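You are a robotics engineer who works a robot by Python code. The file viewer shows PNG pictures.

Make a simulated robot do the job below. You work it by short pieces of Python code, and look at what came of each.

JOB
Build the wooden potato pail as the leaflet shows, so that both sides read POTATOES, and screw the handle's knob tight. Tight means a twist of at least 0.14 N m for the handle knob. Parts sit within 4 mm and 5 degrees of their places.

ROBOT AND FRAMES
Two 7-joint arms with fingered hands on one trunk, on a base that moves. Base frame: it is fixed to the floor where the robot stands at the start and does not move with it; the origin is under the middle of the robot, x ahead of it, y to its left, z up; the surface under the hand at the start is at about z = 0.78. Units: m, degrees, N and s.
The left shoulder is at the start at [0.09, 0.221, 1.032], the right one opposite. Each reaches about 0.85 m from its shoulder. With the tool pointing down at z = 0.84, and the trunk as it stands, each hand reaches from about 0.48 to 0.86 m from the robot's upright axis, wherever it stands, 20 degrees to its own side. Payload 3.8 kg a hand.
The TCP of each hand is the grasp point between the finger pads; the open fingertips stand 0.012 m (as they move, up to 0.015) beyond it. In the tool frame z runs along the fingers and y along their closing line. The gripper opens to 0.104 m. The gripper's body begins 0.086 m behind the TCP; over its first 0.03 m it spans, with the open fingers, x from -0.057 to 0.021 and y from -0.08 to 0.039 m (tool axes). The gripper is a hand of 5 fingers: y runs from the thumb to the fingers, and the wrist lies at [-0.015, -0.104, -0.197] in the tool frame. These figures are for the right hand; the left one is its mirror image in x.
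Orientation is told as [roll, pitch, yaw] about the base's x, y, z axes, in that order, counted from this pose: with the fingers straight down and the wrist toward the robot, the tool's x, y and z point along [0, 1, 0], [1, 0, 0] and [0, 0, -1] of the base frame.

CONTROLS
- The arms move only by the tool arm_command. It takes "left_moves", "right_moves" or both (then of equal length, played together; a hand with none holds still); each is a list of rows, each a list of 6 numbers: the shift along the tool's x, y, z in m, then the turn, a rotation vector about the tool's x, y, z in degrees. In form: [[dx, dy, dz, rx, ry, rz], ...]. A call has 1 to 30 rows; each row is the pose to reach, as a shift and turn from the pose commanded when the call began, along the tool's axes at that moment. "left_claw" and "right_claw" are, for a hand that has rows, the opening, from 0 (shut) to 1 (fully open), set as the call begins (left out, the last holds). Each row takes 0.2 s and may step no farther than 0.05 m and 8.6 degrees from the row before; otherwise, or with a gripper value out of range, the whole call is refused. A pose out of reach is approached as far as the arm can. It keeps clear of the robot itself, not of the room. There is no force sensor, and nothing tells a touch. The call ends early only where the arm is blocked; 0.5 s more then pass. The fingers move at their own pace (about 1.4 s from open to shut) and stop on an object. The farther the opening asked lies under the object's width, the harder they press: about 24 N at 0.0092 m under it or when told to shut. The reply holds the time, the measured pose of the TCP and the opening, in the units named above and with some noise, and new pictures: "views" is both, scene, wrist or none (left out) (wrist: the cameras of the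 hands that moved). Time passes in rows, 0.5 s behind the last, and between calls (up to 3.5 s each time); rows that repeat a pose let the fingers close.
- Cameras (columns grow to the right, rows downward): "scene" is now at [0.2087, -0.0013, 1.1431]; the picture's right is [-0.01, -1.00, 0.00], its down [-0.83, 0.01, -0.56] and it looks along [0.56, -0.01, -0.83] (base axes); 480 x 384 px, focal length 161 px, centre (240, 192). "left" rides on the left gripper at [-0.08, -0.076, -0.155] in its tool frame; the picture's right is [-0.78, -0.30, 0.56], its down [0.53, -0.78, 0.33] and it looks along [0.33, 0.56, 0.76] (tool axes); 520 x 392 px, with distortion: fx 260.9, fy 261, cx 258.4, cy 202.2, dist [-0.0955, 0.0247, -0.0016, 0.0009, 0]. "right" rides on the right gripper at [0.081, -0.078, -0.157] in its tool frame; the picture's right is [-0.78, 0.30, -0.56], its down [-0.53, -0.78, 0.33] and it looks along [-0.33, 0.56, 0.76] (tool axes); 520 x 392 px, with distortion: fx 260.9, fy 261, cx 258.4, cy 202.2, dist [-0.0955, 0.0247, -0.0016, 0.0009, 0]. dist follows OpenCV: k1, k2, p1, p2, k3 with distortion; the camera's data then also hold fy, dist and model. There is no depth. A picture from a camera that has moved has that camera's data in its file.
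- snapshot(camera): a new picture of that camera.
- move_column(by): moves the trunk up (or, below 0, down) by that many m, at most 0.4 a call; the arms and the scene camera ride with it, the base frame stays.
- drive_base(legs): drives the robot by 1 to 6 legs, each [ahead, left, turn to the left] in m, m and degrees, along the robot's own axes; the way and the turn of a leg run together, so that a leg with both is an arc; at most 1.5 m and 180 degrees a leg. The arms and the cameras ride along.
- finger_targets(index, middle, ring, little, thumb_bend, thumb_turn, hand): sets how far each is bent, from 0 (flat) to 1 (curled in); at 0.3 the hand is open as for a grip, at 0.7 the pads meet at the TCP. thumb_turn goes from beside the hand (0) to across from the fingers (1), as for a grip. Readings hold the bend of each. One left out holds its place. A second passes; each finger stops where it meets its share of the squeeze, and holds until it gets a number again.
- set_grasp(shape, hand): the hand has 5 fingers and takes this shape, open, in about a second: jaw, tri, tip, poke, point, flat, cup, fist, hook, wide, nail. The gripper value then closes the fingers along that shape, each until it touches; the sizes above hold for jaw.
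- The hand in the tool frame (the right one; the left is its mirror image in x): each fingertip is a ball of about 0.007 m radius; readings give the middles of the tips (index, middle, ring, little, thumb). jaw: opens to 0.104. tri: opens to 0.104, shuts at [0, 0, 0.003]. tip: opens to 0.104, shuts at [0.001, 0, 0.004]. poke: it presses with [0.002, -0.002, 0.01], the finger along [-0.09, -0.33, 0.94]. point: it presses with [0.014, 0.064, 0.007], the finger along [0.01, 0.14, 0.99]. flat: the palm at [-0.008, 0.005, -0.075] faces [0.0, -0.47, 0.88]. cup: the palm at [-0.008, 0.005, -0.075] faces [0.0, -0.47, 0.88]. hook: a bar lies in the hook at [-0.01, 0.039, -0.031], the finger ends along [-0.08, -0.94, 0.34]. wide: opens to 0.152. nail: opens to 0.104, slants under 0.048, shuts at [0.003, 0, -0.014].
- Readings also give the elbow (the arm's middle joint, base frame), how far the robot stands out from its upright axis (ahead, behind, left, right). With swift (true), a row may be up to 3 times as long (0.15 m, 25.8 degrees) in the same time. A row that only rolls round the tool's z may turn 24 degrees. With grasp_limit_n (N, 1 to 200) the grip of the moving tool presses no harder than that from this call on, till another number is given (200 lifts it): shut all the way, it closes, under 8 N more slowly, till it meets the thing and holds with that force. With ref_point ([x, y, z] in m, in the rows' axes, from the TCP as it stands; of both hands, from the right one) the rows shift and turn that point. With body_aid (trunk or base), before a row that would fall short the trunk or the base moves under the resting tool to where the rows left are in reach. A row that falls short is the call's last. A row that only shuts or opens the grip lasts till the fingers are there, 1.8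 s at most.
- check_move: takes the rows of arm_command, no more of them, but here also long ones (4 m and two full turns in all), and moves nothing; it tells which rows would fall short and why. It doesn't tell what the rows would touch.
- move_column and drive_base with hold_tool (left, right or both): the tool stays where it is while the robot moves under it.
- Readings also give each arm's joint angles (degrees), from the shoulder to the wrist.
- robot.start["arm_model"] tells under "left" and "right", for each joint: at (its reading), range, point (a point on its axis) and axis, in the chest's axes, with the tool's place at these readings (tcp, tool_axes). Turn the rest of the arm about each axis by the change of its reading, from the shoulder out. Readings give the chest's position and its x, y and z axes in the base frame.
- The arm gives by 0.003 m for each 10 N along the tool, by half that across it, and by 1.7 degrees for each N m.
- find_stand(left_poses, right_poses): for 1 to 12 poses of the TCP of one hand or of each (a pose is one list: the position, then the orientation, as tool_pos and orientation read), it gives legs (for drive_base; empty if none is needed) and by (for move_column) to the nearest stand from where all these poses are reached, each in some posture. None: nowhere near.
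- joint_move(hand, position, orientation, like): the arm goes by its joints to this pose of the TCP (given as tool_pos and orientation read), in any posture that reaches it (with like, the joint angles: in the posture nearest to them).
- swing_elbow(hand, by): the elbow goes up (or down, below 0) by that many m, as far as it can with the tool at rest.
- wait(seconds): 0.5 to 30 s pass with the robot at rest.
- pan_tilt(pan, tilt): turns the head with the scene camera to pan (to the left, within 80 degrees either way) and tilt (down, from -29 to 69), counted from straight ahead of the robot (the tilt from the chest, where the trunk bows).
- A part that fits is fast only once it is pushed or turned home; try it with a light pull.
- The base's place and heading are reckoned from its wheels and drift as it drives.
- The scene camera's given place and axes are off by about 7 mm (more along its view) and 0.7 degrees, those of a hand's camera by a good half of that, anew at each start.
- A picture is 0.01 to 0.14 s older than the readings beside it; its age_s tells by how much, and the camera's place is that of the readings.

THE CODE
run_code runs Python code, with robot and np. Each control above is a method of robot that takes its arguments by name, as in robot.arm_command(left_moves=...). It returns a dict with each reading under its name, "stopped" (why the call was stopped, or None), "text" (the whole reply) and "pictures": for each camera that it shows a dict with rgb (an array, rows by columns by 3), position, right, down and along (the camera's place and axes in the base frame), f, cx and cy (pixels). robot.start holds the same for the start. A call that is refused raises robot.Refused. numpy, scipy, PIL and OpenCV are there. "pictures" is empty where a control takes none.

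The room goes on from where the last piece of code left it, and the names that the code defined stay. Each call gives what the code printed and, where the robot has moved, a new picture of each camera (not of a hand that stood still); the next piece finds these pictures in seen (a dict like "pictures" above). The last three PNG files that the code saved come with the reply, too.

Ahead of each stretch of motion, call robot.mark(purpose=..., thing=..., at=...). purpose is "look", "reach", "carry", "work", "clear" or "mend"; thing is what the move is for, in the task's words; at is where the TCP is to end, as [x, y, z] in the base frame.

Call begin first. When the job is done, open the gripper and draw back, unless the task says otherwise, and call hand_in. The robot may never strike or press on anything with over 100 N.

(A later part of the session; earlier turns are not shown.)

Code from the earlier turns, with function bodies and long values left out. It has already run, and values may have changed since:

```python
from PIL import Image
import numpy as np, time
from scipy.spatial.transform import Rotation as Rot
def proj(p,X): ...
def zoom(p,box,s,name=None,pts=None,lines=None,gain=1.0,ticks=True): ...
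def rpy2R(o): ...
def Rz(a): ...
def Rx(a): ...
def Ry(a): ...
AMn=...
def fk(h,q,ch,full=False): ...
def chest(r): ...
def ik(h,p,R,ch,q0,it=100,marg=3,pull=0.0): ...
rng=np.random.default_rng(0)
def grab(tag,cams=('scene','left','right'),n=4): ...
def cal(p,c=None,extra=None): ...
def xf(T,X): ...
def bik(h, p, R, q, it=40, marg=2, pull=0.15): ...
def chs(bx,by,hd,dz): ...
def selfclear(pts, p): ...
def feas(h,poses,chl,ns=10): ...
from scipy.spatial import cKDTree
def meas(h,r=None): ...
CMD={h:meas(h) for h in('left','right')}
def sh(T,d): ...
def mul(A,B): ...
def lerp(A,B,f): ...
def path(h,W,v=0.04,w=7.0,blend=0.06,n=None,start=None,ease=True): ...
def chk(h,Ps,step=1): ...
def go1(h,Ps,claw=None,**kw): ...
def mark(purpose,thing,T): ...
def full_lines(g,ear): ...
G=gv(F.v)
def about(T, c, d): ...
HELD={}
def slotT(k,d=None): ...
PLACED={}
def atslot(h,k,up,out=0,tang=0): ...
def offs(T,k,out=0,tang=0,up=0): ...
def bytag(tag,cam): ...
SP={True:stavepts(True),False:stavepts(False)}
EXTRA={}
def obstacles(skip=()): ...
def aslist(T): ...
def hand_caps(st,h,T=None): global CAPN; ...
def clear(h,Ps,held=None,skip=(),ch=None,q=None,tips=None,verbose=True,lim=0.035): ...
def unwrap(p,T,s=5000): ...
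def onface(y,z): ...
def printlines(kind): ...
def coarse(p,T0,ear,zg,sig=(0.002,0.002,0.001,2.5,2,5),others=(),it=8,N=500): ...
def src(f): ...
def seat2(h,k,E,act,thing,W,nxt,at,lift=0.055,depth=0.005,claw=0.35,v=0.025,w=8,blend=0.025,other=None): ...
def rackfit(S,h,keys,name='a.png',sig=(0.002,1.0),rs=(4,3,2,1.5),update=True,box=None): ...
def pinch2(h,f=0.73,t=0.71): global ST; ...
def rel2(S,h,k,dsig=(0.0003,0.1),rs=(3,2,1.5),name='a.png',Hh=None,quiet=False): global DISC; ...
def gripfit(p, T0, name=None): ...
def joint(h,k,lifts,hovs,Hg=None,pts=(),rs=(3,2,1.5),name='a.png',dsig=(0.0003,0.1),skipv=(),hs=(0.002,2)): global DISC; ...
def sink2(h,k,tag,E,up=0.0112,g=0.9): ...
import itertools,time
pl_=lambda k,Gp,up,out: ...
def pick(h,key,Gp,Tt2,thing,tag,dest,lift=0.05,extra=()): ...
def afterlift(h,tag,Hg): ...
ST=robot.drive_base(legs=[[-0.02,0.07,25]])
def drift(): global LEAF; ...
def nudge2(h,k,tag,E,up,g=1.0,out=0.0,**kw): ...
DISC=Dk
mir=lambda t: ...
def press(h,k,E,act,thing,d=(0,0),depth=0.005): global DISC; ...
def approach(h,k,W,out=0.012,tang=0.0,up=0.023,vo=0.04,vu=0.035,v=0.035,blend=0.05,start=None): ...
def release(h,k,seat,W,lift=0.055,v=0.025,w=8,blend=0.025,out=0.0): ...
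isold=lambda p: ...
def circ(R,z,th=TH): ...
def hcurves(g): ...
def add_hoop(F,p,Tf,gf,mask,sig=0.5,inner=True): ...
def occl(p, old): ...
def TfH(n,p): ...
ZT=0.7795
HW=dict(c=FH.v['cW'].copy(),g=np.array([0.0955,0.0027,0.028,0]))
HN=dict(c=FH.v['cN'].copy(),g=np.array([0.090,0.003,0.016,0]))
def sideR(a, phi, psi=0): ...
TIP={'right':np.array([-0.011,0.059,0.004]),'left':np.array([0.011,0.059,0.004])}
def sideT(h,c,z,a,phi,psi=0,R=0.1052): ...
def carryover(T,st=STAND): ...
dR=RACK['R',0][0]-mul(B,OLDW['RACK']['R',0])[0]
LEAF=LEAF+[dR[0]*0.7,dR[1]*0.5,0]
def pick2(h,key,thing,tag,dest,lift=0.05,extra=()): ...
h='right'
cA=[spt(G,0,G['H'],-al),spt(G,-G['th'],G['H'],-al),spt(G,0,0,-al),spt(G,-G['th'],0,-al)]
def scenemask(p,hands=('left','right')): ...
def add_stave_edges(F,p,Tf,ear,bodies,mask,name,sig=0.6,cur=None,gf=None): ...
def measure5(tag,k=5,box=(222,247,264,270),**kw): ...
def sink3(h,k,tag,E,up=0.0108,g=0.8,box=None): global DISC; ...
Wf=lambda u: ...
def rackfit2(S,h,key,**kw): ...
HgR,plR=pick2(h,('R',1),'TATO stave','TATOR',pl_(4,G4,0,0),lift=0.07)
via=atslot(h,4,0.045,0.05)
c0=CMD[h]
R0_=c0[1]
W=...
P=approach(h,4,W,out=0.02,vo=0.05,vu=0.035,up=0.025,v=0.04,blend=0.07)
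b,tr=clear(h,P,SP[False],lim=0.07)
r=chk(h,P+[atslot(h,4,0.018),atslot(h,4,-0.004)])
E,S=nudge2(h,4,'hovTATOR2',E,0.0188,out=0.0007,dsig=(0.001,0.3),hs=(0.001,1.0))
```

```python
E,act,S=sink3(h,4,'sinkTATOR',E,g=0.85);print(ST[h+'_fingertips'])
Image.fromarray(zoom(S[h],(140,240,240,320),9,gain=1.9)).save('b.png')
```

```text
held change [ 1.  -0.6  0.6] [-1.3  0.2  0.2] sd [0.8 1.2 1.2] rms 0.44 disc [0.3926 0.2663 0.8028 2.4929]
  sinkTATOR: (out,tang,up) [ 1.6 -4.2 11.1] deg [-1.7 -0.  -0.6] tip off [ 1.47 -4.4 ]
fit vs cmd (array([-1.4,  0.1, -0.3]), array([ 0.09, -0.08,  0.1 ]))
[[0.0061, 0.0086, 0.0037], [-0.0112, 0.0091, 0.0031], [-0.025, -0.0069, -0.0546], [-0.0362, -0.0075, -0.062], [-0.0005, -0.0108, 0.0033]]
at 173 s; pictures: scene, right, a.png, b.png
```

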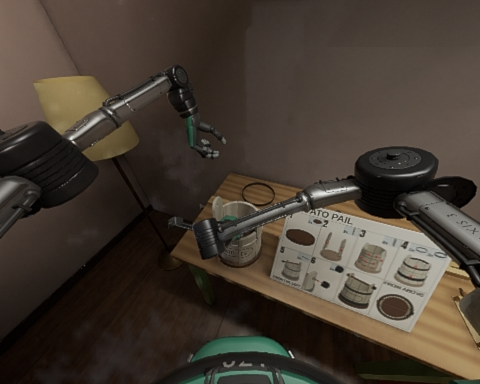

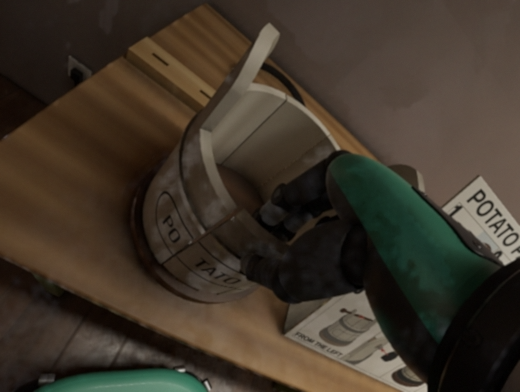

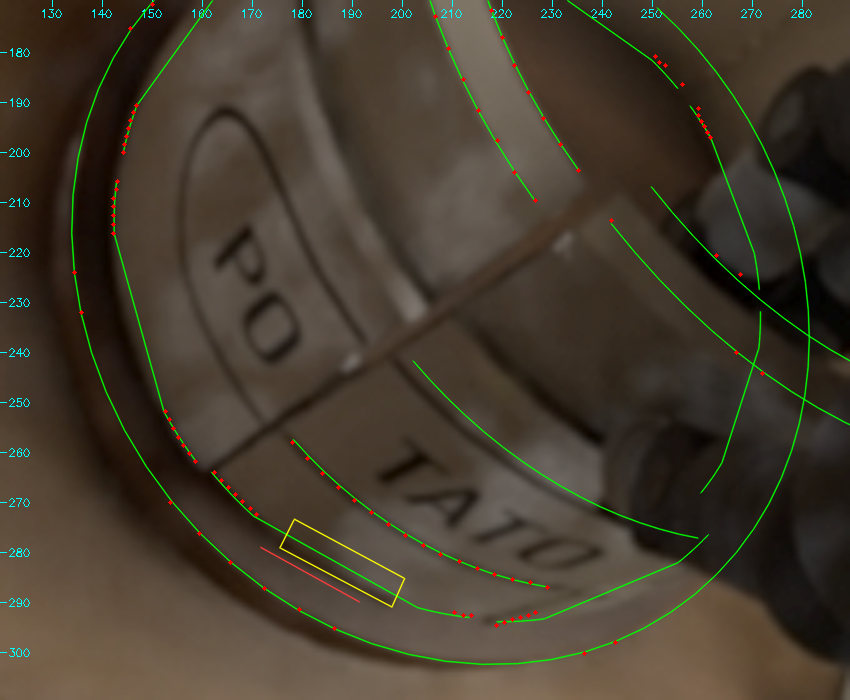

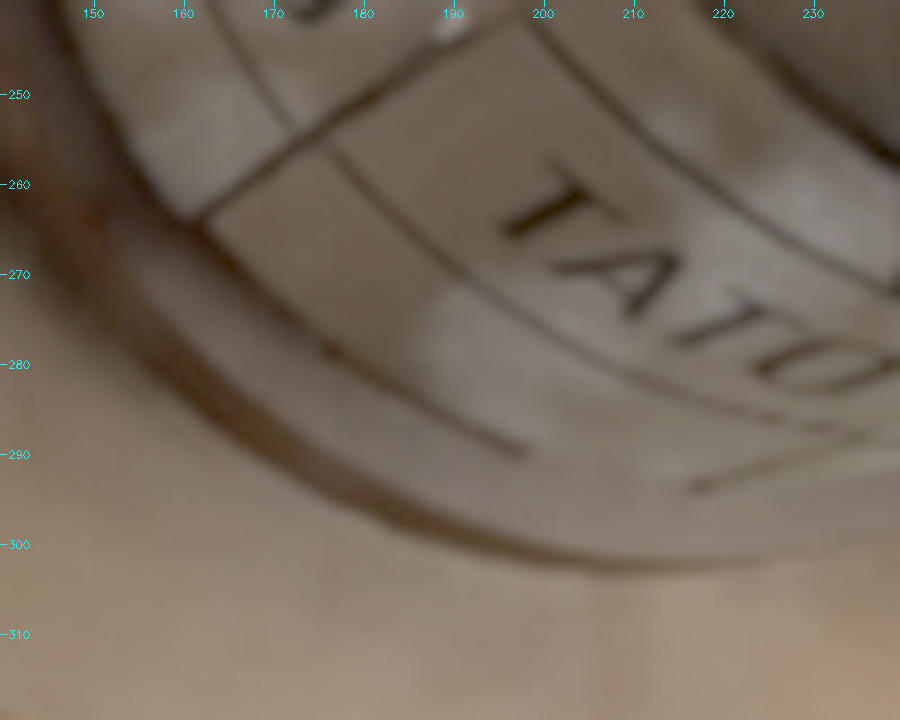

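```python
cmdk=CMD[h];Dk=DISC.copy()
HELD[h]=about(HELD[h],[0,0,0],np.r_[-0.001,0.003,0,np.radians([1.6,1.7,0])])
E,f=joint(h,4,[],[S],hs=(0.003,2.0),rs=(5,4,3,2,1.5),pts=[(S[h],cA[2],(162,264.5))]);DISC=Dk;act=CMD[h];CMD[h]=cmdk
Image.fromarray(np.hstack([zoom(bytag('hovTATOR2',h),(140,190,290,310),6,gain=1.9),zoom(S[h],(140,190,290,310),6,gain=1.9)])).save('b.png')
```

```text
held change [-0.3  0.2  0.3] [-0.  -0.2  1.6] sd [0.9 1.1 1.5] rms 0.38 disc [0.3926 0.2663 0.8028 2.4927]
  sinkTATOR: (out,tang,up) [ 0.9 -1.1 11.3] deg [-0.1  1.4  1. ] tip off [ 0.43 -0.89]
at 173 s; pictures: a.png, b.png
```

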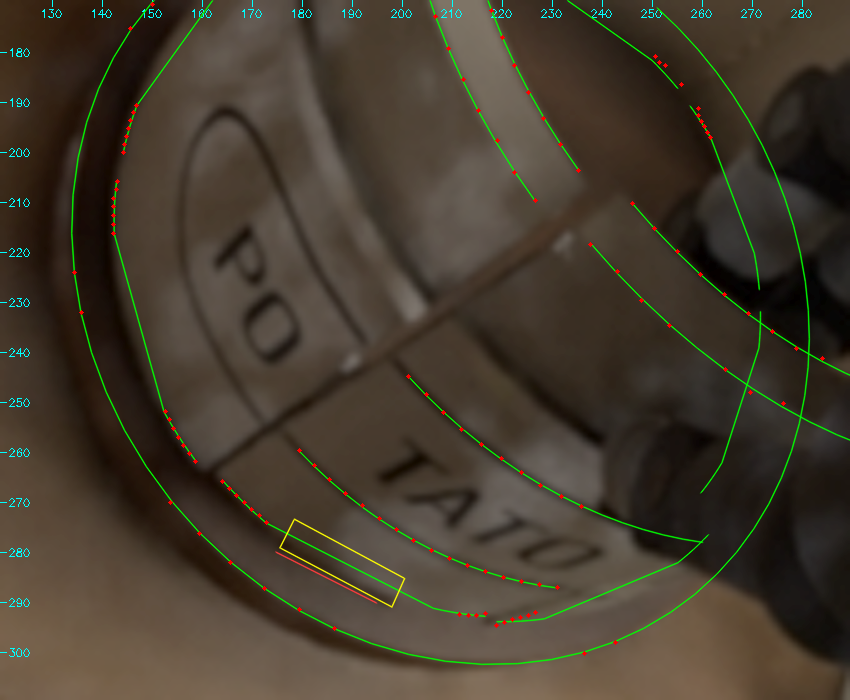

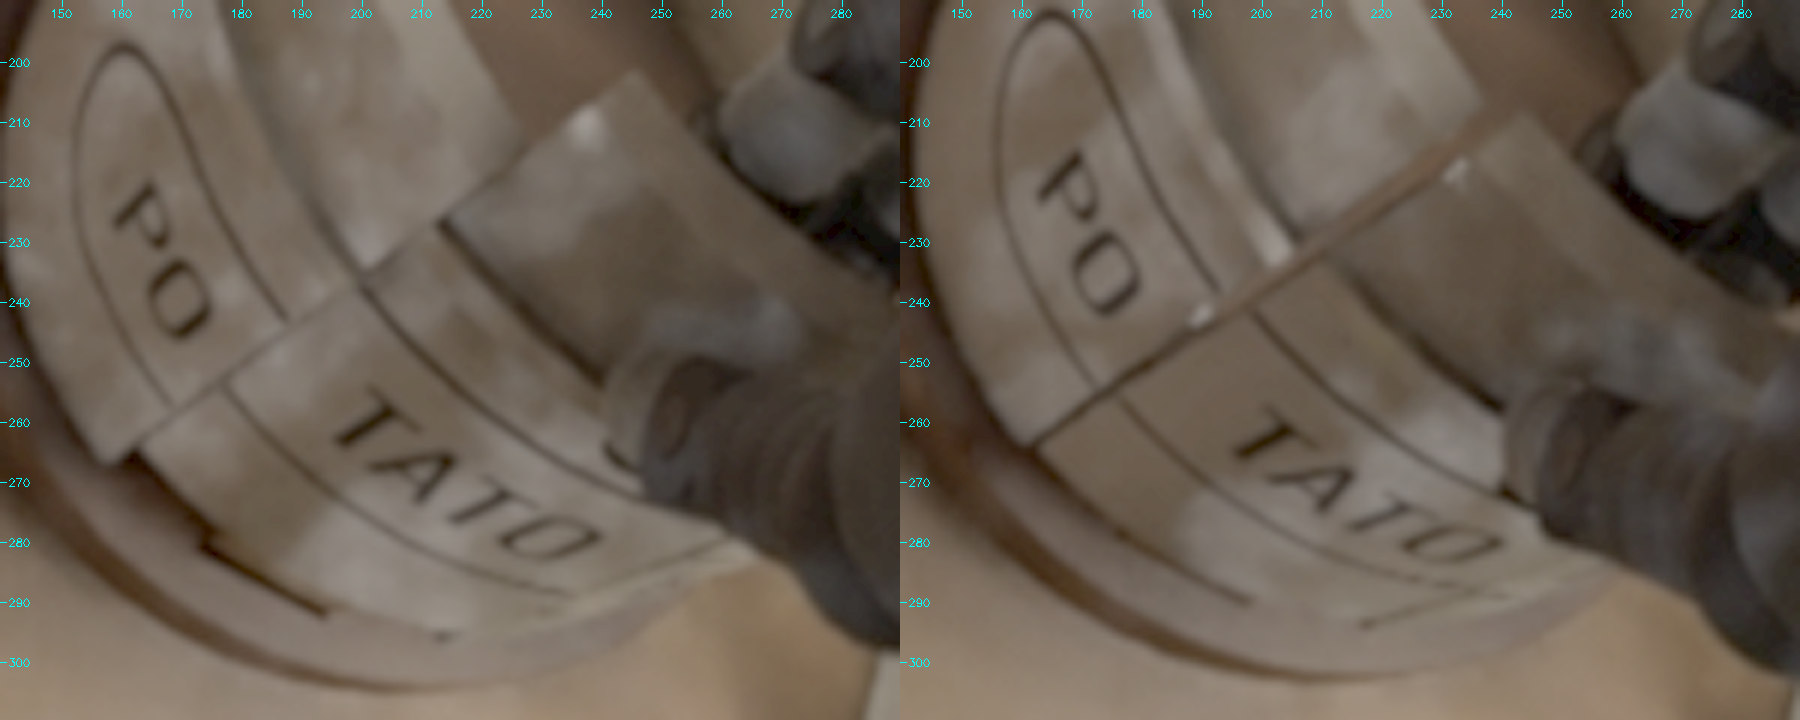

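```python
seat=offs((np.r_[CMD[h][0][:2],act[0][2]-E[0][2]+0.0005],CMD[h][1]),4,-0.003,0.0003,0);tgt=sh(seat,[0,0,-0.005])
mark('work','TATO stave',seat);go1(h,[sh(seat,[0,0,0.0085]),sh(seat,[0,0,0.004]),sh(seat,[0,0,-0.001]),tgt],quiet=True)
S=grab('seat4');cmdk=CMD[h];Dk=DISC.copy();E,f=joint(h,4,[],[S],hs=(0.003,2.0),rs=(5,4,3,2,1.5));DISC=Dk;CMD[h]=cmdk
Image.fromarray(zoom(S[h],(120,170,290,310),6,gain=1.9)).save('b.png')
```

```text
held change [-1.8  0.2  3.7] [ 0.3 -2.2 -0. ] sd [0.8 2.  1.4] rms 0.44 disc [0.3925 0.2664 0.8028 2.4942]
  seat4: (out,tang,up) [ 0.7 -0.3  5.3] deg [ 0.  -0.6  0.8] tip off [ 0.76 -0.12]
at 174 s; pictures: scene, right, a.png, b.png
```

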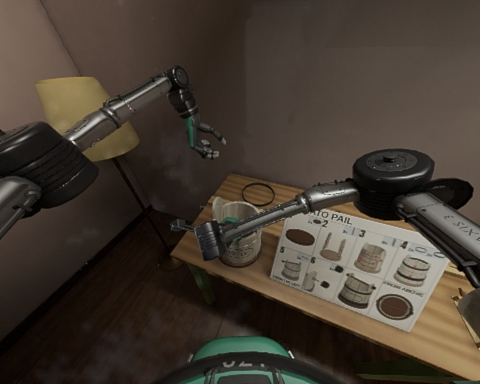

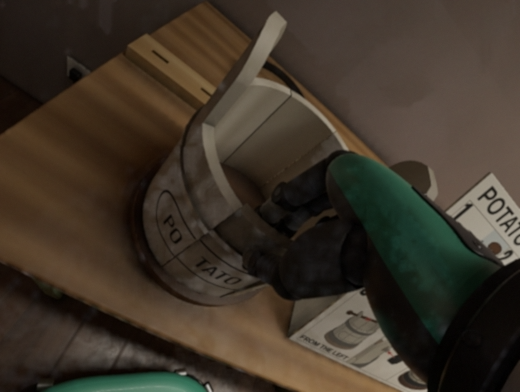

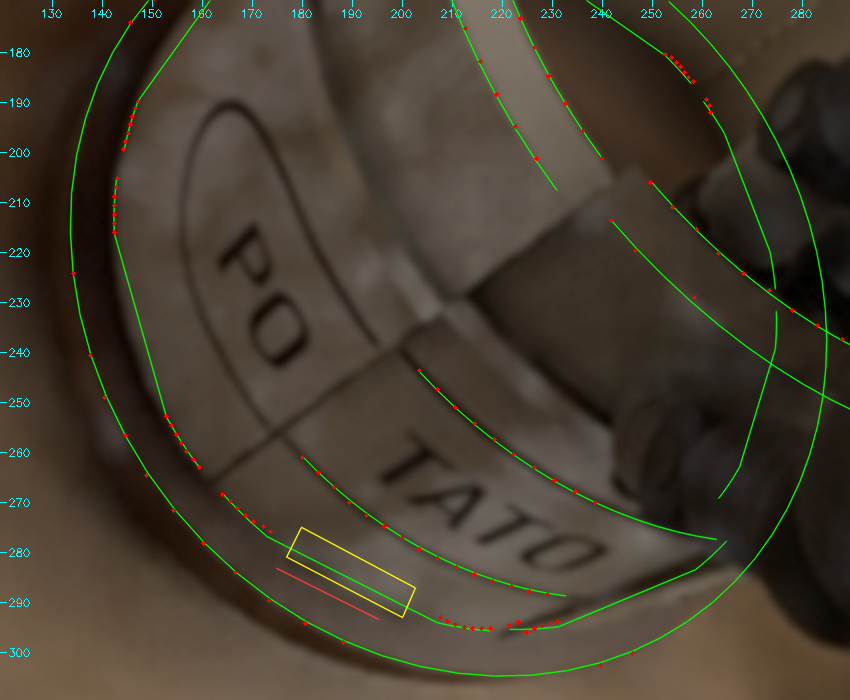

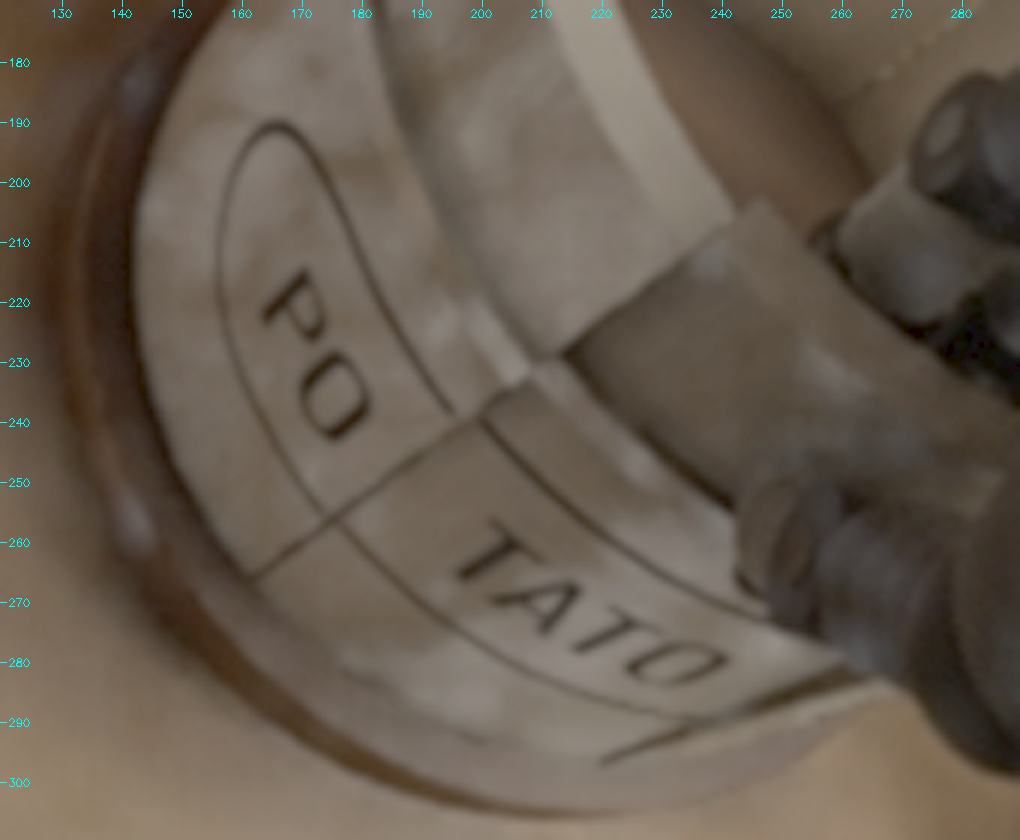

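```python
print(ST[h+'_fingertips'],ST[h+'_bend'],ST[h+'_tool_pos'],np.round(cmdk[0],4))
Ls=[(xf(slotT(j),l),2) for j in(3,4,5) for l in full_lines(G,False)+printlines({3:'PO',4:'TATO',5:'ES'}[j])]
q=f.cam(S[h]);qs=f.cam(S['scene']);ql=cal(S['left'])
Image.fromarray(zoom(q,(120,170,300,310),7,gain=1.9,lines=Ls)).save('a.png')
Image.fromarray(np.hstack([zoom(qs,(205,215,275,280),12,gain=1.8),zoom(ql,(175,195,245,260),12,gain=1.6)])).save('b.png')
```

```text
[[0.0071, 0.0118, 0.0047], [-0.0116, 0.0124, 0.0035], [-0.025, -0.0069, -0.0546], [-0.0362, -0.0075, -0.062], [0.0005, -0.007, 0.0026]] [0.65, 0.67, 0.95, 0.96, 0.71, 1.0] [0.3091, 0.2638, 0.9329] [0.3102 0.2628 0.9268]
at 174 s; pictures: a.png, b.png
```

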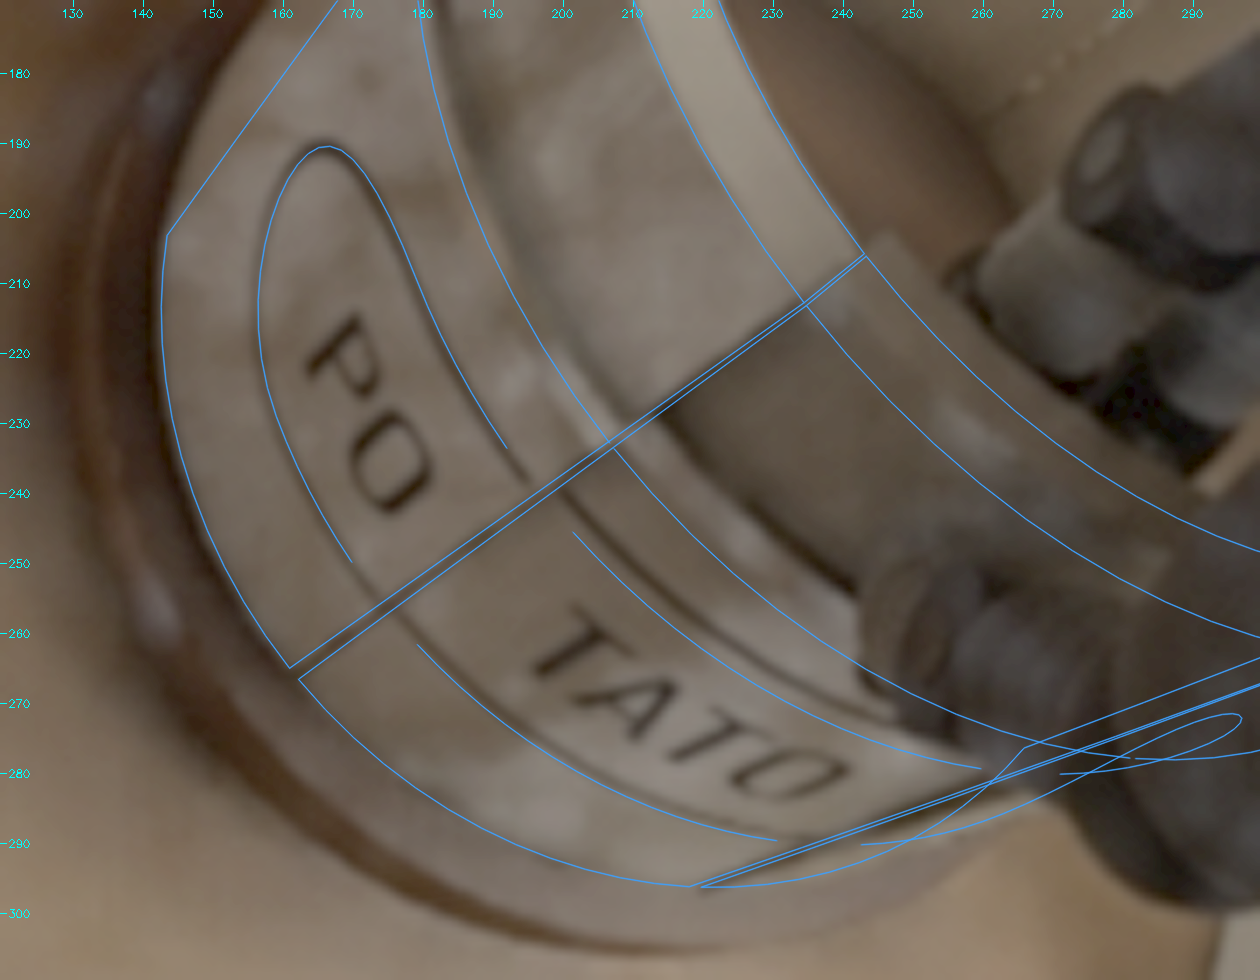

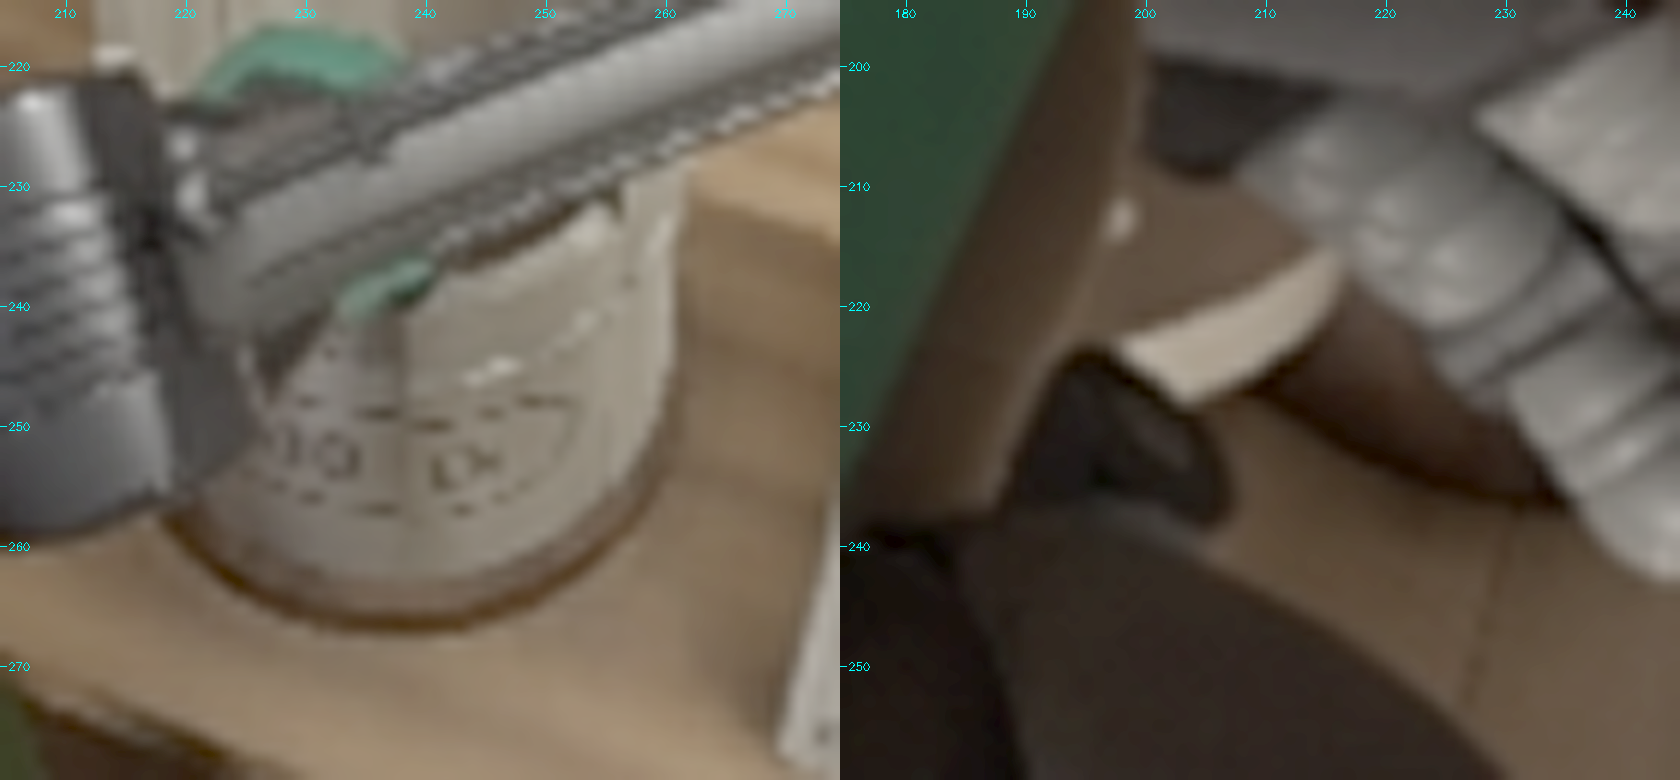

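```python
seat4=seat;PLACED[4]=dict(ear=False);B=drift();LEAF=LEAF+[dR[0]*0.7,dR[1]*0.5,0]
_hc=hand_caps
def hand_caps(st,h,T=None):
    C_=_hc(st,h,T);ft=np.array(st[h+'_fingertips']);m=1 if h=='right' else -1
    if m*ft[4,0]>0.025:
        T=T or meas(h,st);mid=np.array([m*0.032,-0.012,-0.085]);C_[8]=(xf(T,ft[4]),xf(T,mid),0.012);C_[9]=(xf(T,mid),xf(T,[m*0.012,-0.035,-0.115]),0.02)
    return C_
tipsH=[[0.006,0.059,0.003],[-0.011,0.059,0.004],[-0.028,0.06,0],[-0.043,0.057,-0.019],[0.048,0.04,-0.05]]
TH_={'right':tipsH,'left':mir(tipsH)}
def hoopW(a0,a1):
    c0=np.r_[HW['c'],ZT];c1=np.r_[DISC[:2],DISC[2]]
    return [(c0,Rz(a0-90)),(c0+[0,0,0.07],Rz(a0-90)),(np.array([0.62,0.17,0.98]),Rz(a0*.6+a1*.4-90)),(np.array([0.53,0.25,1.045]),Rz(a0*.25+a1*.75-90)),(c1+[0,0,0.24],Rz(a1-90)),(c1,Rz(a1-90))]
GH={hh:sideT(hh,[0,0],0.019,90+o,55) for hh,o in(('left',0),('right',180))}
t0=time.time();out=[]
L=list(itertools.product((0.02,0.05,0.08),(0.0,0.05,0.1,0.15),(-15,-8,0),(0.13,0.17,0.22)));C=[chs(*l) for l in L]
for a0,a1 in((70,45),(80,45),(90,45)):
    Wp=hoopW(a0,a1);m=np.minimum(*[feas(hh,[aslist(mul(w,GH[hh])) for w in Wp[:1]+Wp[2:]],C,ns=6)[0] for hh in GH])
    for i in np.argsort(-m.min(1))[:5]:print(a0,a1,L[i],np.round(m[i]))
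print(time.time()-t0)
```

```text
70 45 (0.05, 0.05, -15, 0.17) [31. 17. 13. 17. 16.]
70 45 (0.02, 0.1, -15, 0.13) [27. 19.  9. 23. 25.]
70 45 (0.05, 0.0, -8, 0.17) [12. 17. 17. 12.  8.]
70 45 (0.05, 0.0, -15, 0.17) [25. 16.  9.  8.  8.]
70 45 (0.08, 0.0, -15, 0.22) [24. 19. 11.  6.  8.]
80 45 (0.05, 0.05, -8, 0.17) [38. 17. 19. 22. 21.]
80 45 (0.08, 0.05, -8, 0.22) [37. 32. 18. 16. 23.]
80 45 (0.08, 0.0, 0, 0.17) [39. 23. 14. 18. 19.]
80 45 (0.05, 0.0, -8, 0.17) [31. 17. 11. 13. 13.]
80 45 (0.05, 0.1, -8, 0.17) [36. 25. 13. 10. 25.]
90 45 (0.08, 0.05, 0, 0.22) [34. 32. 16. 23. 29.]
90 45 (0.05, 0.1, 0, 0.17) [30. 22. 15. 17. 21.]
90 45 (0.02, 0.1, 0, 0.13) [28. 20. 13. 14. 12.]
90 45 (0.08, 0.0, -8, 0.17) [32. 21. 20. 11. 14.]
90 45 (0.05, 0.05, 0, 0.17) [38. 19. 11. 14. 24.]
10.646233797073364
at 174 s; pictures: none, as the robot has not moved
```

```python
def hooppts(g,n=90):
    th=np.linspace(0,2*np.pi,n,endpoint=False);return np.vstack([circ(g[0]+g[1]/2,z,th) for z in np.linspace(0,g[2],4)])
EXTRA['hoopN']=hooppts(HN['g'])+np.r_[HN['c'],ZT]
def boxpts(c,R,sz,d=0.008):
    g=np.stack(np.meshgrid(*[np.linspace(-s/2,s/2,max(2,int(s/d)+1)) for s in sz]),-1).reshape(-1,3);return g@R.T+c
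EXTRA['rackL']=boxpts(np.array([0.574,0.338,0.79]),Rz(2.4),(0.05,0.37,0.02));EXTRA['rackR']=boxpts(np.array([0.607,-0.383,0.79]),Rz(2.4),(0.05,0.37,0.02))
EXTRA['knob']=boxpts(np.array([0.738,-0.126,0.79]),np.eye(3),(0.024,0.024,0.02))
def hooppath(W,v=0.03,w=4,blend=0.04,**k):
    CMD['hoop']=W[0];P=path('hoop',W[1:],v=v,w=w,blend=blend,**k);del CMD['hoop'];return P
for st,a0 in(((0.075,0.055,-5,0.22),85),((0.05,0.06,-6,0.18),85),((0.06,0.07,-5,0.2),85)):
    ch=chs(*st);Wp=hoopW(a0,45);P=[Wp[0]]+hooppath(Wp);print(st)
    for hh in GH:
        Ps=[mul(p,GH[hh]) for p in P];m,q=feas(hh,[aslist(Ps[0])],[ch],ns=20);q0=np.array([60,40,-70,60,60,-50,30.]) 
        q0,e=ik(hh,*Ps[0],ch,q0,it=80,marg=2,pull=0.1)
        b,tr=clear(hh,Ps,ch=ch,q=q0,tips=TH_[hh],lim=0.05);Q=np.array([t[0] for t in tr]);print('     ',np.round(q0),np.round(Q.min(0)),np.round(Q.max(0)))
O=obstacles();X=hooppts(HW['g']);print({k:round(min(t.query(xf(p,X))[0].min() for p in P[:-8])*1e3) for k,t in O.items()})
```

```text
(0.075, 0.055, -5, 0.22)
left 29 rows; ik err 0.0 q end [ 55.  70. -78.  95.  93. -73.  71.] | slot1-f1 3@28, slot0-f0 15@28, slot2-f2 25@28, rackL-f3 27@0, hoopN-f0 48@0
      [ 60.  14. -58.  39.  71. -73. 105.] [  55.   14.  -78.   39.   71. -107.   71.] [ 77.  78. -56. 107. 106. -73. 111.]
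right 29 rows; ik err 0.0589 q end [-22. -20. -49. 107. -28. -86. 167.] | leaf-fore -2@0, slot5-f1 3@28, slot4-f2 18@28, slot6-f0 23@28, knob-thb 37@0
      [ 60.  11. -58.  37.  70. -73. 106.] [ -22.  -22.  -62.   37.  -28. -114.  106.] [ 66.  20. -38. 128.  71. -73. 171.]
(0.05, 0.06, -6, 0.18)
left 29 rows; ik err 0.0 q end [ 66.  73. -82.  98.  97. -77.  72.] | slot1-f1 3@28, slot0-f0 15@28, slot2-f2 25@28, rackL-f3 27@0, hoopN-f0 48@0
      [ 65.  17. -57.  43.  72. -78. 108.] [  65.   17.  -82.   43.   72. -111.   72.] [ 87.  78. -56. 105. 109. -77. 113.]
right 29 rows; ik err 0.0824 q end [-15. -21. -52. 111. -26. -94. 167.] | leaf-fore -12@0, slot5-f1 3@28, slot4-f2 18@28, slot6-f0 23@28, knob-thb 37@0
      [ 67.  10. -58.  37.  71. -77. 107.] [ -15.  -22.  -62.   37.  -26. -114.  107.] [ 75.  17. -37. 129.  72. -77. 171.]
(0.06, 0.07, -5, 0.2)
left 29 rows; ik err 0.0 q end [ 61.  69. -80.  97.  94. -75.  73.] | slot1-f1 3@28, slot0-f0 15@28, slot2-f2 25@28, rackL-f3 27@0, hoopN-f0 48@0
      [ 64.  12. -58.  37.  71. -75. 106.] [  61.   12.  -80.   37.   71. -109.   73.] [ 83.  76. -57. 106. 107. -75. 112.]
right 29 rows; ik err 0.0706 q end [-20. -20. -49. 112. -27. -90. 165.] | leaf-fore -7@0, slot5-f1 3@28, slot4-f2 18@28, slot6-f0 23@28, knob-thb 37@0
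      [ 63.  13. -58.  37.  71. -75. 105.] [ -20.  -22.  -61.   37.  -27. -114.  105.] [ 70.  21. -37. 130.  72. -75. 171.]
{'leaf': 51, 'slot2': 12, 'slot6': 13, 'slot1': 59, 'slot0': 58, 'slot7': 58, 'slot3': 59, 'slot5': 59, 'slot4': 59, 'hoopN': 92, 'rackL': 50, 'rackR': 120, 'knob': 50}
at 174 s; pictures: none, as the robot has not moved
```

```python
def feasb(h,Ts,chl,sgn=-1,ns=8):
    m=AMn[h];Pp=[];Rr=[]
    for ch in chl:
        for p,R in Ts:Pp.append(ch[1].T@(p-ch[0]));Rr.append(ch[1].T@R)
    Pp=np.repeat(Pp,ns,0);Rr=np.repeat(Rr,ns,0);n=len(Pp)
    q0=np.c_[rng.uniform(30,110,n),rng.uniform(0,100,n),rng.uniform(-110,-40,n),rng.uniform(40,120,n),rng.uniform(20,110,n)*(-sgn),rng.uniform(40,100,n)*sgn,rng.uniform(-140,140,n)]
    q,e,pts=bik(h,Pp,Rr,q0,it=50)
    mg=np.minimum(q-m['rg'][:,0],m['rg'][:,1]-q).min(1);ok=(e<1.5e-3)&(selfclear(pts,Pp)>0.19)&(q[:,5]*sgn>0)&(q[:,2]<0)&(q[:,0]>0)
    mg=np.where(ok,mg,-1).reshape(len(chl),len(Ts),ns);q=q.reshape(len(chl),len(Ts),ns,7);b=mg.argmax(2);return mg.max(2),np.take_along_axis(q,b[...,None,None],2)[:,:,0]
def sideT(h,c,z,a,phi,psi=0,R=0.1052,tw=0):
    Rm=sideR(a+tw,phi,psi);p=np.r_[np.array(c[:2])+R*np.array([np.cos(np.radians(a)),np.sin(np.radians(a))]),z];return (p-Rm@TIP[h],Rm)
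t0=time.time()
L=list(itertools.product((-0.08,-0.02,0.05),(0.1,0.2,0.3,0.38),(-30,-20,-10,0),(0.15,0.22)));C=[chs(*l) for l in L]
for a1,tw in((45,0),(55,0),(45,20),(55,20)):
    mR,qR=feasb('right',[sideT('right',DISC,z,a1+180,55,tw=tw) for z in(0.822,1.06)],C);mL,qL=feasb('left',[sideT('left',DISC,z,a1,55) for z in(0.822,1.06)],C)
    s_=np.minimum(mR.min(1),mL.min(1))
    for i in np.argsort(-s_)[:3]:print(a1,tw,L[i],np.round(mR[i]),np.round(mL[i]),np.round(qR[i,0]),np.round(qR[i,1]))
print(time.time()-t0)
```

```text
45 0 (0.05, 0.1, -20, 0.22) [23. 23.] [40. 22.] [  67.    0. -108.  105.   47.  -69. -130.] [ 104.   -0.  -90.  117.   86.  -74. -126.]
45 0 (-0.02, 0.2, -10, 0.22) [33. 21.] [40. 23.] [  74.   25. -108.  111.   52.  -60. -136.] [  96.   29.  -87.  123.   84.  -78. -139.]
45 0 (-0.02, 0.2, -30, 0.22) [22. 20.] [46. 21.] [  78.    4. -112.   98.   62.  -55. -150.] [ 100.    8.  -90.  110.   90.  -72. -152.]
55 0 (0.05, 0.1, -20, 0.22) [26. 27.] [36. 24.] [  70.    3. -108.  104.   52.  -63. -144.] [ 101.    4.  -89.  116.   88.  -73. -141.]
55 0 (0.05, 0.1, -10, 0.22) [34. 23.] [43. 21.] [  71.   11. -109.  110.   49.  -64. -135.] [ 101.   12.  -89.  121.   86.  -75. -134.]
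55 0 (-0.02, 0.1, -20, 0.15) [23. 20.] [40. 22.] [  87.   -0. -103.  101.   68.  -63. -148.] [ 109.    1.  -81.  102.   96.  -80. -152.]
45 20 (0.05, 0.1, -20, 0.15) [22. 23.] [29. 22.] [  91.   -1. -108.  114.   66.  -61. -143.] [ 110.    1.  -78.  115.   98.  -80. -149.]
45 20 (0.05, 0.1, -20, 0.22) [22. 21.] [40. 23.] [  78.   -1. -115.  104.   59.  -55. -148.] [ 100.    3.  -88.  116.   90.  -73. -151.]
45 20 (-0.08, 0.38, -30, 0.22) [35. 19.] [42. 27.] [ 45.  18. -61.  84.  57. -80. 137.] [ 89.  27. -81.  96.  96. -82. 153.]
55 20 (-0.08, 0.38, -30, 0.22) [42. 33.] [49. 30.] [ 61.  19. -80.  76.  76. -71. 127.] [ 93.  25. -85.  88. 103. -82. 138.]
55 20 (-0.02, 0.38, -30, 0.22) [40. 29.] [47. 32.] [ 51.  29. -72.  93.  68. -75. 132.] [ 98.  35. -90. 104. 106. -77. 143.]
55 20 (-0.08, 0.38, -20, 0.22) [40. 28.] [46. 26.] [ 51.  31. -67.  87.  69. -74. 132.] [ 92.  39. -85.  98. 102. -81. 144.]
12.012659072875977
at 174 s; pictures: none, as the robot has not moved
```

```python
R00=rpy2R([0,0,0]);RB=HW['g'][0]+HW['g'][1]+0.007
def gripL(tips,beta=22,zc=0.019,Rb=RB):
    # hoop frame: left hand on +y; index and thumb tips on the circle, level
    a,b=np.array(tips[0]),np.array(tips[4]);R=Rx(-beta)@R00;d=R@(a-b);L=np.linalg.norm(d)
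    R=Rot.align_vectors([[1,0,0]],[d/L])[0].as_matrix()@R;mid=np.array([0,np.sqrt(Rb**2-L**2/4),zc]);return (mid-R@((a+b)/2),R)
def gripR(tips,lean=20,tw=80,pitch=39,zc=0.019,Rb=RB):
    R=Rz(270)@Ry(lean)@Rz(tw)@Ry(pitch)@R00;return (np.array([0,-Rb,zc])-R@np.array(tips[0]),R)
cur=[[-0.025,-0.0069,-0.0546],[-0.0362,-0.0075,-0.062]]
tR=[[0.006,0.059,0.003],[-0.011,0.059,0.004]]+cur+[[0,-0.06,0.002]];tL=mir([[0.006,0.046,0.004],[-0.011,0.046,0.005]]+cur+[[0,-0.047,0.003]])
TH_={'left':tL,'right':tR};t0=time.time()
L=list(itertools.product((0.0,0.04,0.075),(0.0,0.06,0.12),(-12,-4,4,12),(0.16,0.22)));C=[chs(*l) for l in L]
for a0,a1,tw in((85,45,85),(85,50,100),(70,45,100)):
    GH={'left':gripL(tL),'right':gripR(tR,tw=tw)};Wp=hoopW(a0,a1);r={hh:feasb(hh,[mul(w,GH[hh]) for w in Wp[:1]+Wp[3:]],C,ns=6) for hh in GH};m=np.minimum(r['left'][0],r['right'][0])
    for i in np.argsort(-m.min(1))[:4]:print(a0,a1,tw,L[i],np.round(r['left'][0][i]),np.round(r['right'][0][i]),np.round(r['right'][1][i,0]),np.round(r['right'][1][i,-1]))
print(time.time()-t0)
```

```text
85 45 85 (0.0, 0.06, 4, 0.16) [36. 40. 43. 58.] [33. 36. 10. 21.] [ 73.  25. -71.  35.  92. -75.  18.] [ 39.  16. -75. 120.  26. -94. 138.]
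85 45 85 (0.0, 0.12, 4, 0.16) [26. 45. 42. 55.] [27. 33. 10. 15.] [ 74.  27. -69.  29.  92. -77.   9.] [ 22.  22. -60. 129.  19. -97. 123.]
85 45 85 (0.0, 0.0, 4, 0.16) [43. 37. 37. 52.] [34. 33.  9. 22.] [ 73.  20. -70.  36.  88. -74.  24.] [ 42.   5. -77. 109.  26. -93. 140.]
85 45 85 (0.04, 0.0, -4, 0.16) [64. 44. 37. 47.] [38. 30.  8. 20.] [ 73.  15. -74.  43.  88. -73.  27.] [ 37.  -2. -81. 109.  20. -95. 136.]
85 50 100 (0.0, 0.0, 4, 0.16) [43. 39. 42. 55.] [29. 38. 30. 30.] [ 75.  18. -74.  31.  91. -73.   6.] [ 56.  10. -85. 110.  38. -85. 127.]
85 50 100 (0.04, 0.0, 4, 0.16) [52. 43. 43. 54.] [44. 34. 25. 28.] [ 72.  31. -77.  56.  91. -71.  18.] [ 56.   9. -90. 114.  37. -87. 134.]
85 50 100 (0.04, 0.0, 4, 0.22) [40. 48. 47. 57.] [27. 40. 25. 32.] [ 65.  16. -75.  29.  92. -67.   3.] [ 35.   9. -81. 105.  24. -83. 119.]
85 50 100 (0.04, 0.0, -4, 0.16) [65. 47. 37. 32.] [37. 30. 24. 26.] [ 75.  14. -77.  39.  90. -73.  11.] [ 51.   3. -88. 110.  34. -88. 125.]
70 45 100 (0.0, 0.06, -4, 0.16) [31. 38. 41. 53.] [45. 37. 24. 29.] [ 72.  23. -74.  48.  87. -70.  25.] [ 56.  13. -87. 115.  38. -85. 128.]
70 45 100 (0.0, 0.0, -4, 0.16) [33. 32. 40. 42.] [40. 27. 23. 24.] [ 75.  17. -80.  48.  89. -67.  31.] [ 57.   1. -89. 104.  38. -85. 130.]
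70 45 100 (0.04, 0.0, -4, 0.16) [56. 40. 38. 36.] [46. 29. 21. 23.] [ 68.  26. -73.  66.  79. -69.  40.] [ 49.   0. -88. 109.  30. -91. 130.]
70 45 100 (0.04, 0.0, -4, 0.22) [24. 44. 37. 50.] [39. 29. 21. 25.] [ 62.  16. -74.  46.  82. -63.  28.] [ 40.   2. -89. 100.  26. -82. 125.]
8.749531030654907
at 174 s; pictures: none, as the robot has not moved
```

```python
for st,a0,a1,tw,lean in(((0.05,0.01,0,0.22),82,48,95,20),((0.05,0.01,0,0.22),82,55,95,20),((0.05,0.01,0,0.22),82,48,95,26)):
    GH={'left':gripL(tL,beta=lean+2),'right':gripR(tR,tw=tw,lean=lean)};ch=chs(*st);Wp=hoopW(a0,a1);P=[Wp[0]]+hooppath(Wp);print(st,a0,a1,tw,lean)
    for hh in GH:
        Ps=[mul(p,GH[hh]) for p in P];m,q=feasb(hh,[Ps[0]],[ch],ns=20);q0=q[0,0]
        b,tr=clear(hh,Ps,ch=ch,q=q0,tips=TH_[hh],lim=0.05);Q=np.array([t[0] for t in tr]);print('     ',np.round(q0),np.round(Q.min(0)),np.round(Q.max(0)),np.round(aslist(Ps[0]),2))
    # hand to hand
    dmin=9
    for i,p in enumerate(P):
        cs=[]
        for hh in GH:
            s_={hh+'_fingertips':TH_[hh],hh+'_joint angles':np.zeros(7),'chest position':ch[0],'chest axes':ch[1].T};cs.append(hand_caps(s_,hh,mul(p,GH[hh]))[:-2])
        dmin=min(dmin,min(np.linalg.norm(np.linspace(a,b,5)[:,None]-np.linspace(c,d,5)[None],axis=2).min()-r-r2 for a,b,r in cs[0] for c,d,r2 in cs[1]));break
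    print('   hand-hand',round(dmin,3))
```

```text
(0.05, 0.01, 0, 0.22) 82 48 95 20
left 29 rows; ik err 0.0 q end [ 36.  70. -65.  81. 126. -45. -52.] | slot2-cam -3@28, slot0-f0 3@28, slot1-thb 3@28, slot7-fore 22@0, rackL-thb 26@0, slot6-fore 30@0, hoopN-f3 38@0, slot3-cam 41@28
      [ 62.  25. -90.  50.  79. -22.  30.] [ 36.  25. -89.  50.  72. -66. -52.] [ 70.  87. -60. 101. 126. -22.  39.] [  0.67   0.11   0.8  -21.97   0.81  -4.35]
right 29 rows; ik err 0.0 q end [  56.    7. -101.  106.   36.  -74.  143.] | leaf-fore -6@0, slot5-f0 3@28, slot6-f0 18@28, slot4-f0 33@24
      [ 66.  17. -79.  36.  93. -65.  14.] [  56.    4. -102.   36.   36.  -86.   14.] [ 88.  28. -77. 119.  93. -65. 152.] [ 0.6  -0.1   0.83 24.46 34.62 11.81]
   hand-hand 0.149
(0.05, 0.01, 0, 0.22) 82 55 95 20
left 29 rows; ik err 0.0 q end [ 36.  74. -68.  86. 129. -37. -49.] | slot2-cam -3@28, slot1-f0 3@28, slot0-f0 5@28, slot7-fore 20@0, rackL-thb 26@0, slot6-fore 28@0, slot3-cam 35@28, hoopN-f3 38@0
      [ 60.  25. -85.  50.  76. -24.  29.] [ 36.  24. -85.  50.  69. -62. -49.] [ 68.  93. -59. 106. 129. -24.  38.] [  0.67   0.11   0.8  -21.97   0.81  -4.35]
right 29 rows; ik err 0.0 q end [  58.   10. -101.  106.   40.  -70.  134.] | leaf-fore -7@0, slot5-f0 3@28, slot6-f0 11@28, slot4-f0 44@23
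      [ 64.  17. -76.  36.  90. -66.  14.] [  58.    8. -101.   36.   40.  -85.   14.] [ 86.  27. -74. 120.  90. -66. 141.] [ 0.6  -0.1   0.83 24.46 34.62 11.81]
   hand-hand 0.149
(0.05, 0.01, 0, 0.22) 82 48 95 26
left 29 rows; ik err 0.0 q end [ 29.  64. -52.  74. 123. -55. -51.] | slot2-thb 1@28, slot0-f0 3@28, slot1-thb 3@28, slot7-fore 12@0, rackL-thb 24@0, slot6-fore 30@0, hoopN-f3 31@0
      [ 56.  24. -76.  47.  89. -25.  12.] [ 29.  24. -77.  47.  80. -71. -51.] [ 64.  84. -50.  96. 127. -25.  27.] [  0.67   0.11   0.8  -27.96   1.19  -4.45]
right 29 rows; ik err 0.0 q end [ 47.  11. -97. 109.  23. -74. 140.] | leaf-fore -19@0, slot5-f0 3@28, slot6-f0 20@28, slot4-f0 33@24, rackR-f3 47@0
      [ 62.  18. -70.  34.  92. -66.   8.] [ 47.   6. -98.  34.  23. -90.   8.] [ 79.  30. -69. 125.  92. -66. 151.] [ 0.6  -0.11  0.83 31.15 32.41 15.51]
   hand-hand 0.185
at 174 s; pictures: none, as the robot has not moved
```

```python
for t in('hovESR','hovPOR','seat4'):
    p=bytag(t,'scene');q=cal(p);pts=fk('right',p['st']['right_joint angles'],chest(p['st']),True)[2];X=np.linspace(pts[4],pts[5],5);z=(X-q['position'])@q['along'];print(t,np.round(proj(q,X)).tolist(),np.round(z/161*1e3,2),'mm/px',p['st']['right_elbow'],np.round(pts[3],3))
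p=bytag('hovESR','scene');q=cal(p);pts=fk('right',p['st']['right_joint angles'],chest(p['st']),True)[2];zoom(q,(180,130,480,280),5,'a.png',pts=np.r_[pts[3:],np.linspace(pts[4],pts[5],5)],gain=1.4)
LT=cKDTree(LEAF)
for st,a0,a1,tw,lean,pit in(((0.07,0.0,0,0.22),85,48,95,16,42),((0.07,0.0,0,0.22),92,48,95,16,42),((0.07,-0.02,2,0.22),85,48,95,13,44)):
    GH={'left':gripL(tL,beta=31),'right':gripR(tR,tw=tw,lean=lean,pitch=pit)};ch=chs(*st);Wp=hoopW(a0,a1);P=[Wp[0]]+hooppath(Wp);print(st,a0,a1,tw,lean)
    for hh in GH:
        Ps=[mul(p,GH[hh]) for p in P];m,q=feasb(hh,[Ps[0]],[ch],ns=20);q0=q[0,0]
        b,tr=clear(hh,Ps,ch=ch,q=q0,tips=TH_[hh],lim=0.04);Q=np.array([t[0] for t in tr]);pts=fk(hh,q0,ch,True)[2];print('     ',np.round(q0),np.round(Q.min(0)),np.round(Q.max(0)),'elbow',np.round(pts[3],2),'axis-leaf',round(LT.query(np.linspace(pts[4],pts[5],30))[0].min(),3))
```

```text
hovESR [[337.0, 192.0], [307.0, 202.0], [278.0, 211.0], [250.0, 220.0], [223.0, 228.0]] [1.83 1.85 1.88 1.9  1.93] mm/px [0.3616, -0.061, 1.2457] [ 0.362 -0.062  1.246]
hovPOR [[353.0, 191.0], [335.0, 179.0], [320.0, 170.0], [307.0, 162.0], [297.0, 156.0]] [2.43 2.7  2.96 3.22 3.49] mm/px [0.3491, -0.0752, 1.1741] [ 0.347 -0.075  1.173]
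seat4 [[318.0, 197.0], [290.0, 209.0], [263.0, 219.0], [236.0, 230.0], [211.0, 240.0]] [1.88 1.91 1.94 1.97 2.  ] mm/px [0.351, -0.03, 1.2388] [ 0.35  -0.031  1.241]
(0.07, 0.0, 0, 0.22) 85 48 95 16
left 29 rows; ik err 0.0 q end [ 29.  66. -55.  73. 129. -56. -54.] | slot2-fore -0@0, slot0-f0 3@28, slot1-thb 3@28, slot7-fore 12@0, rackL-thb 24@0, hoopN-f3 27@0
      [ 56.  32. -83.  58.  85. -19.  26.] [ 29.  32. -83.  58.  76. -71. -54.] [ 63.  87. -52.  97. 133. -19.  38.] elbow [0.31 0.35 1.12] axis-leaf 0.169
right 29 rows; ik err 0.0 q end [  59.    3. -102.  103.   44.  -73.  143.] | slot5-f0 3@28, leaf-fore 7@0, slot6-f0 15@28, slot4-f0 33@24
      [ 66.  13. -77.  32.  87. -71.  13.] [  59.    1. -103.   32.   44.  -86.   13.] [ 88.  23. -75. 116.  87. -71. 151.] elbow [ 0.36 -0.26  1.15] axis-leaf 0.057
(0.07, 0.0, 0, 0.22) 92 48 95 16
left 29 rows; ik err 0.0 q end [ 33.  67. -61.  73. 132. -55. -55.] | slot0-fore -7@0, slot7-fore -5@0, slot2-fore -4@0, slot1-thb 3@28, hoopN-f3 29@0, rackL-thb2 29@0, slot6-fore 30@0
      [ 56.  36. -87.  67.  53. -18.  66.] [ 33.  36. -87.  67.  52. -69. -55.] [ 66.  88. -58.  97. 134. -18.  67.] elbow [0.3  0.37 1.12] axis-leaf 0.152
right 29 rows; ik err 0.0135 q end [  56.    4. -100.  103.   42.  -75.  141.] | slot5-f0 3@28, slot6-f0 15@28, leaf-f1 22@14, slot4-f0 33@24, knob-f1 33@0
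      [ 70.  -3. -62.   4.  76. -73.  -7.] [  56.   -2. -101.    3.   42.  -91.   -7.] [ 82.  18. -62. 116.  77. -74. 149.] elbow [ 0.37 -0.18  1.17] axis-leaf 0.073
(0.07, -0.02, 2, 0.22) 85 48 95 13
left 29 rows; ik err 0.0 q end [ 28.  62. -48.  68. 123. -62. -54.] | slot0-fore 0@0, slot2-thb 1@28, slot1-thb 3@28, slot7-fore 6@0, rackL-thb 24@0, hoopN-f3 27@0, slot6-fore 30@0
      [ 53.  30. -76.  55.  89. -22.  16.] [ 28.  30. -77.  55.  80. -76. -54.] [ 62.  83. -47.  92. 130. -23.  29.] elbow [0.29 0.33 1.11] axis-leaf 0.164
right 29 rows; ik err 0.0 q end [  63.    0. -103.   98.   52.  -70.  143.] | slot5-f0 3@28, slot6-f0 13@28, leaf-fore 15@0, slot4-f0 33@24
      [ 68.   9. -81.  28.  89. -73.  16.] [  63.   -0. -103.   28.   52.  -85.   16.] [ 91.  21. -78. 111.  88. -70. 150.] elbow [ 0.37 -0.25  1.16] axis-leaf 0.068
at 174 s; pictures: a.png
```

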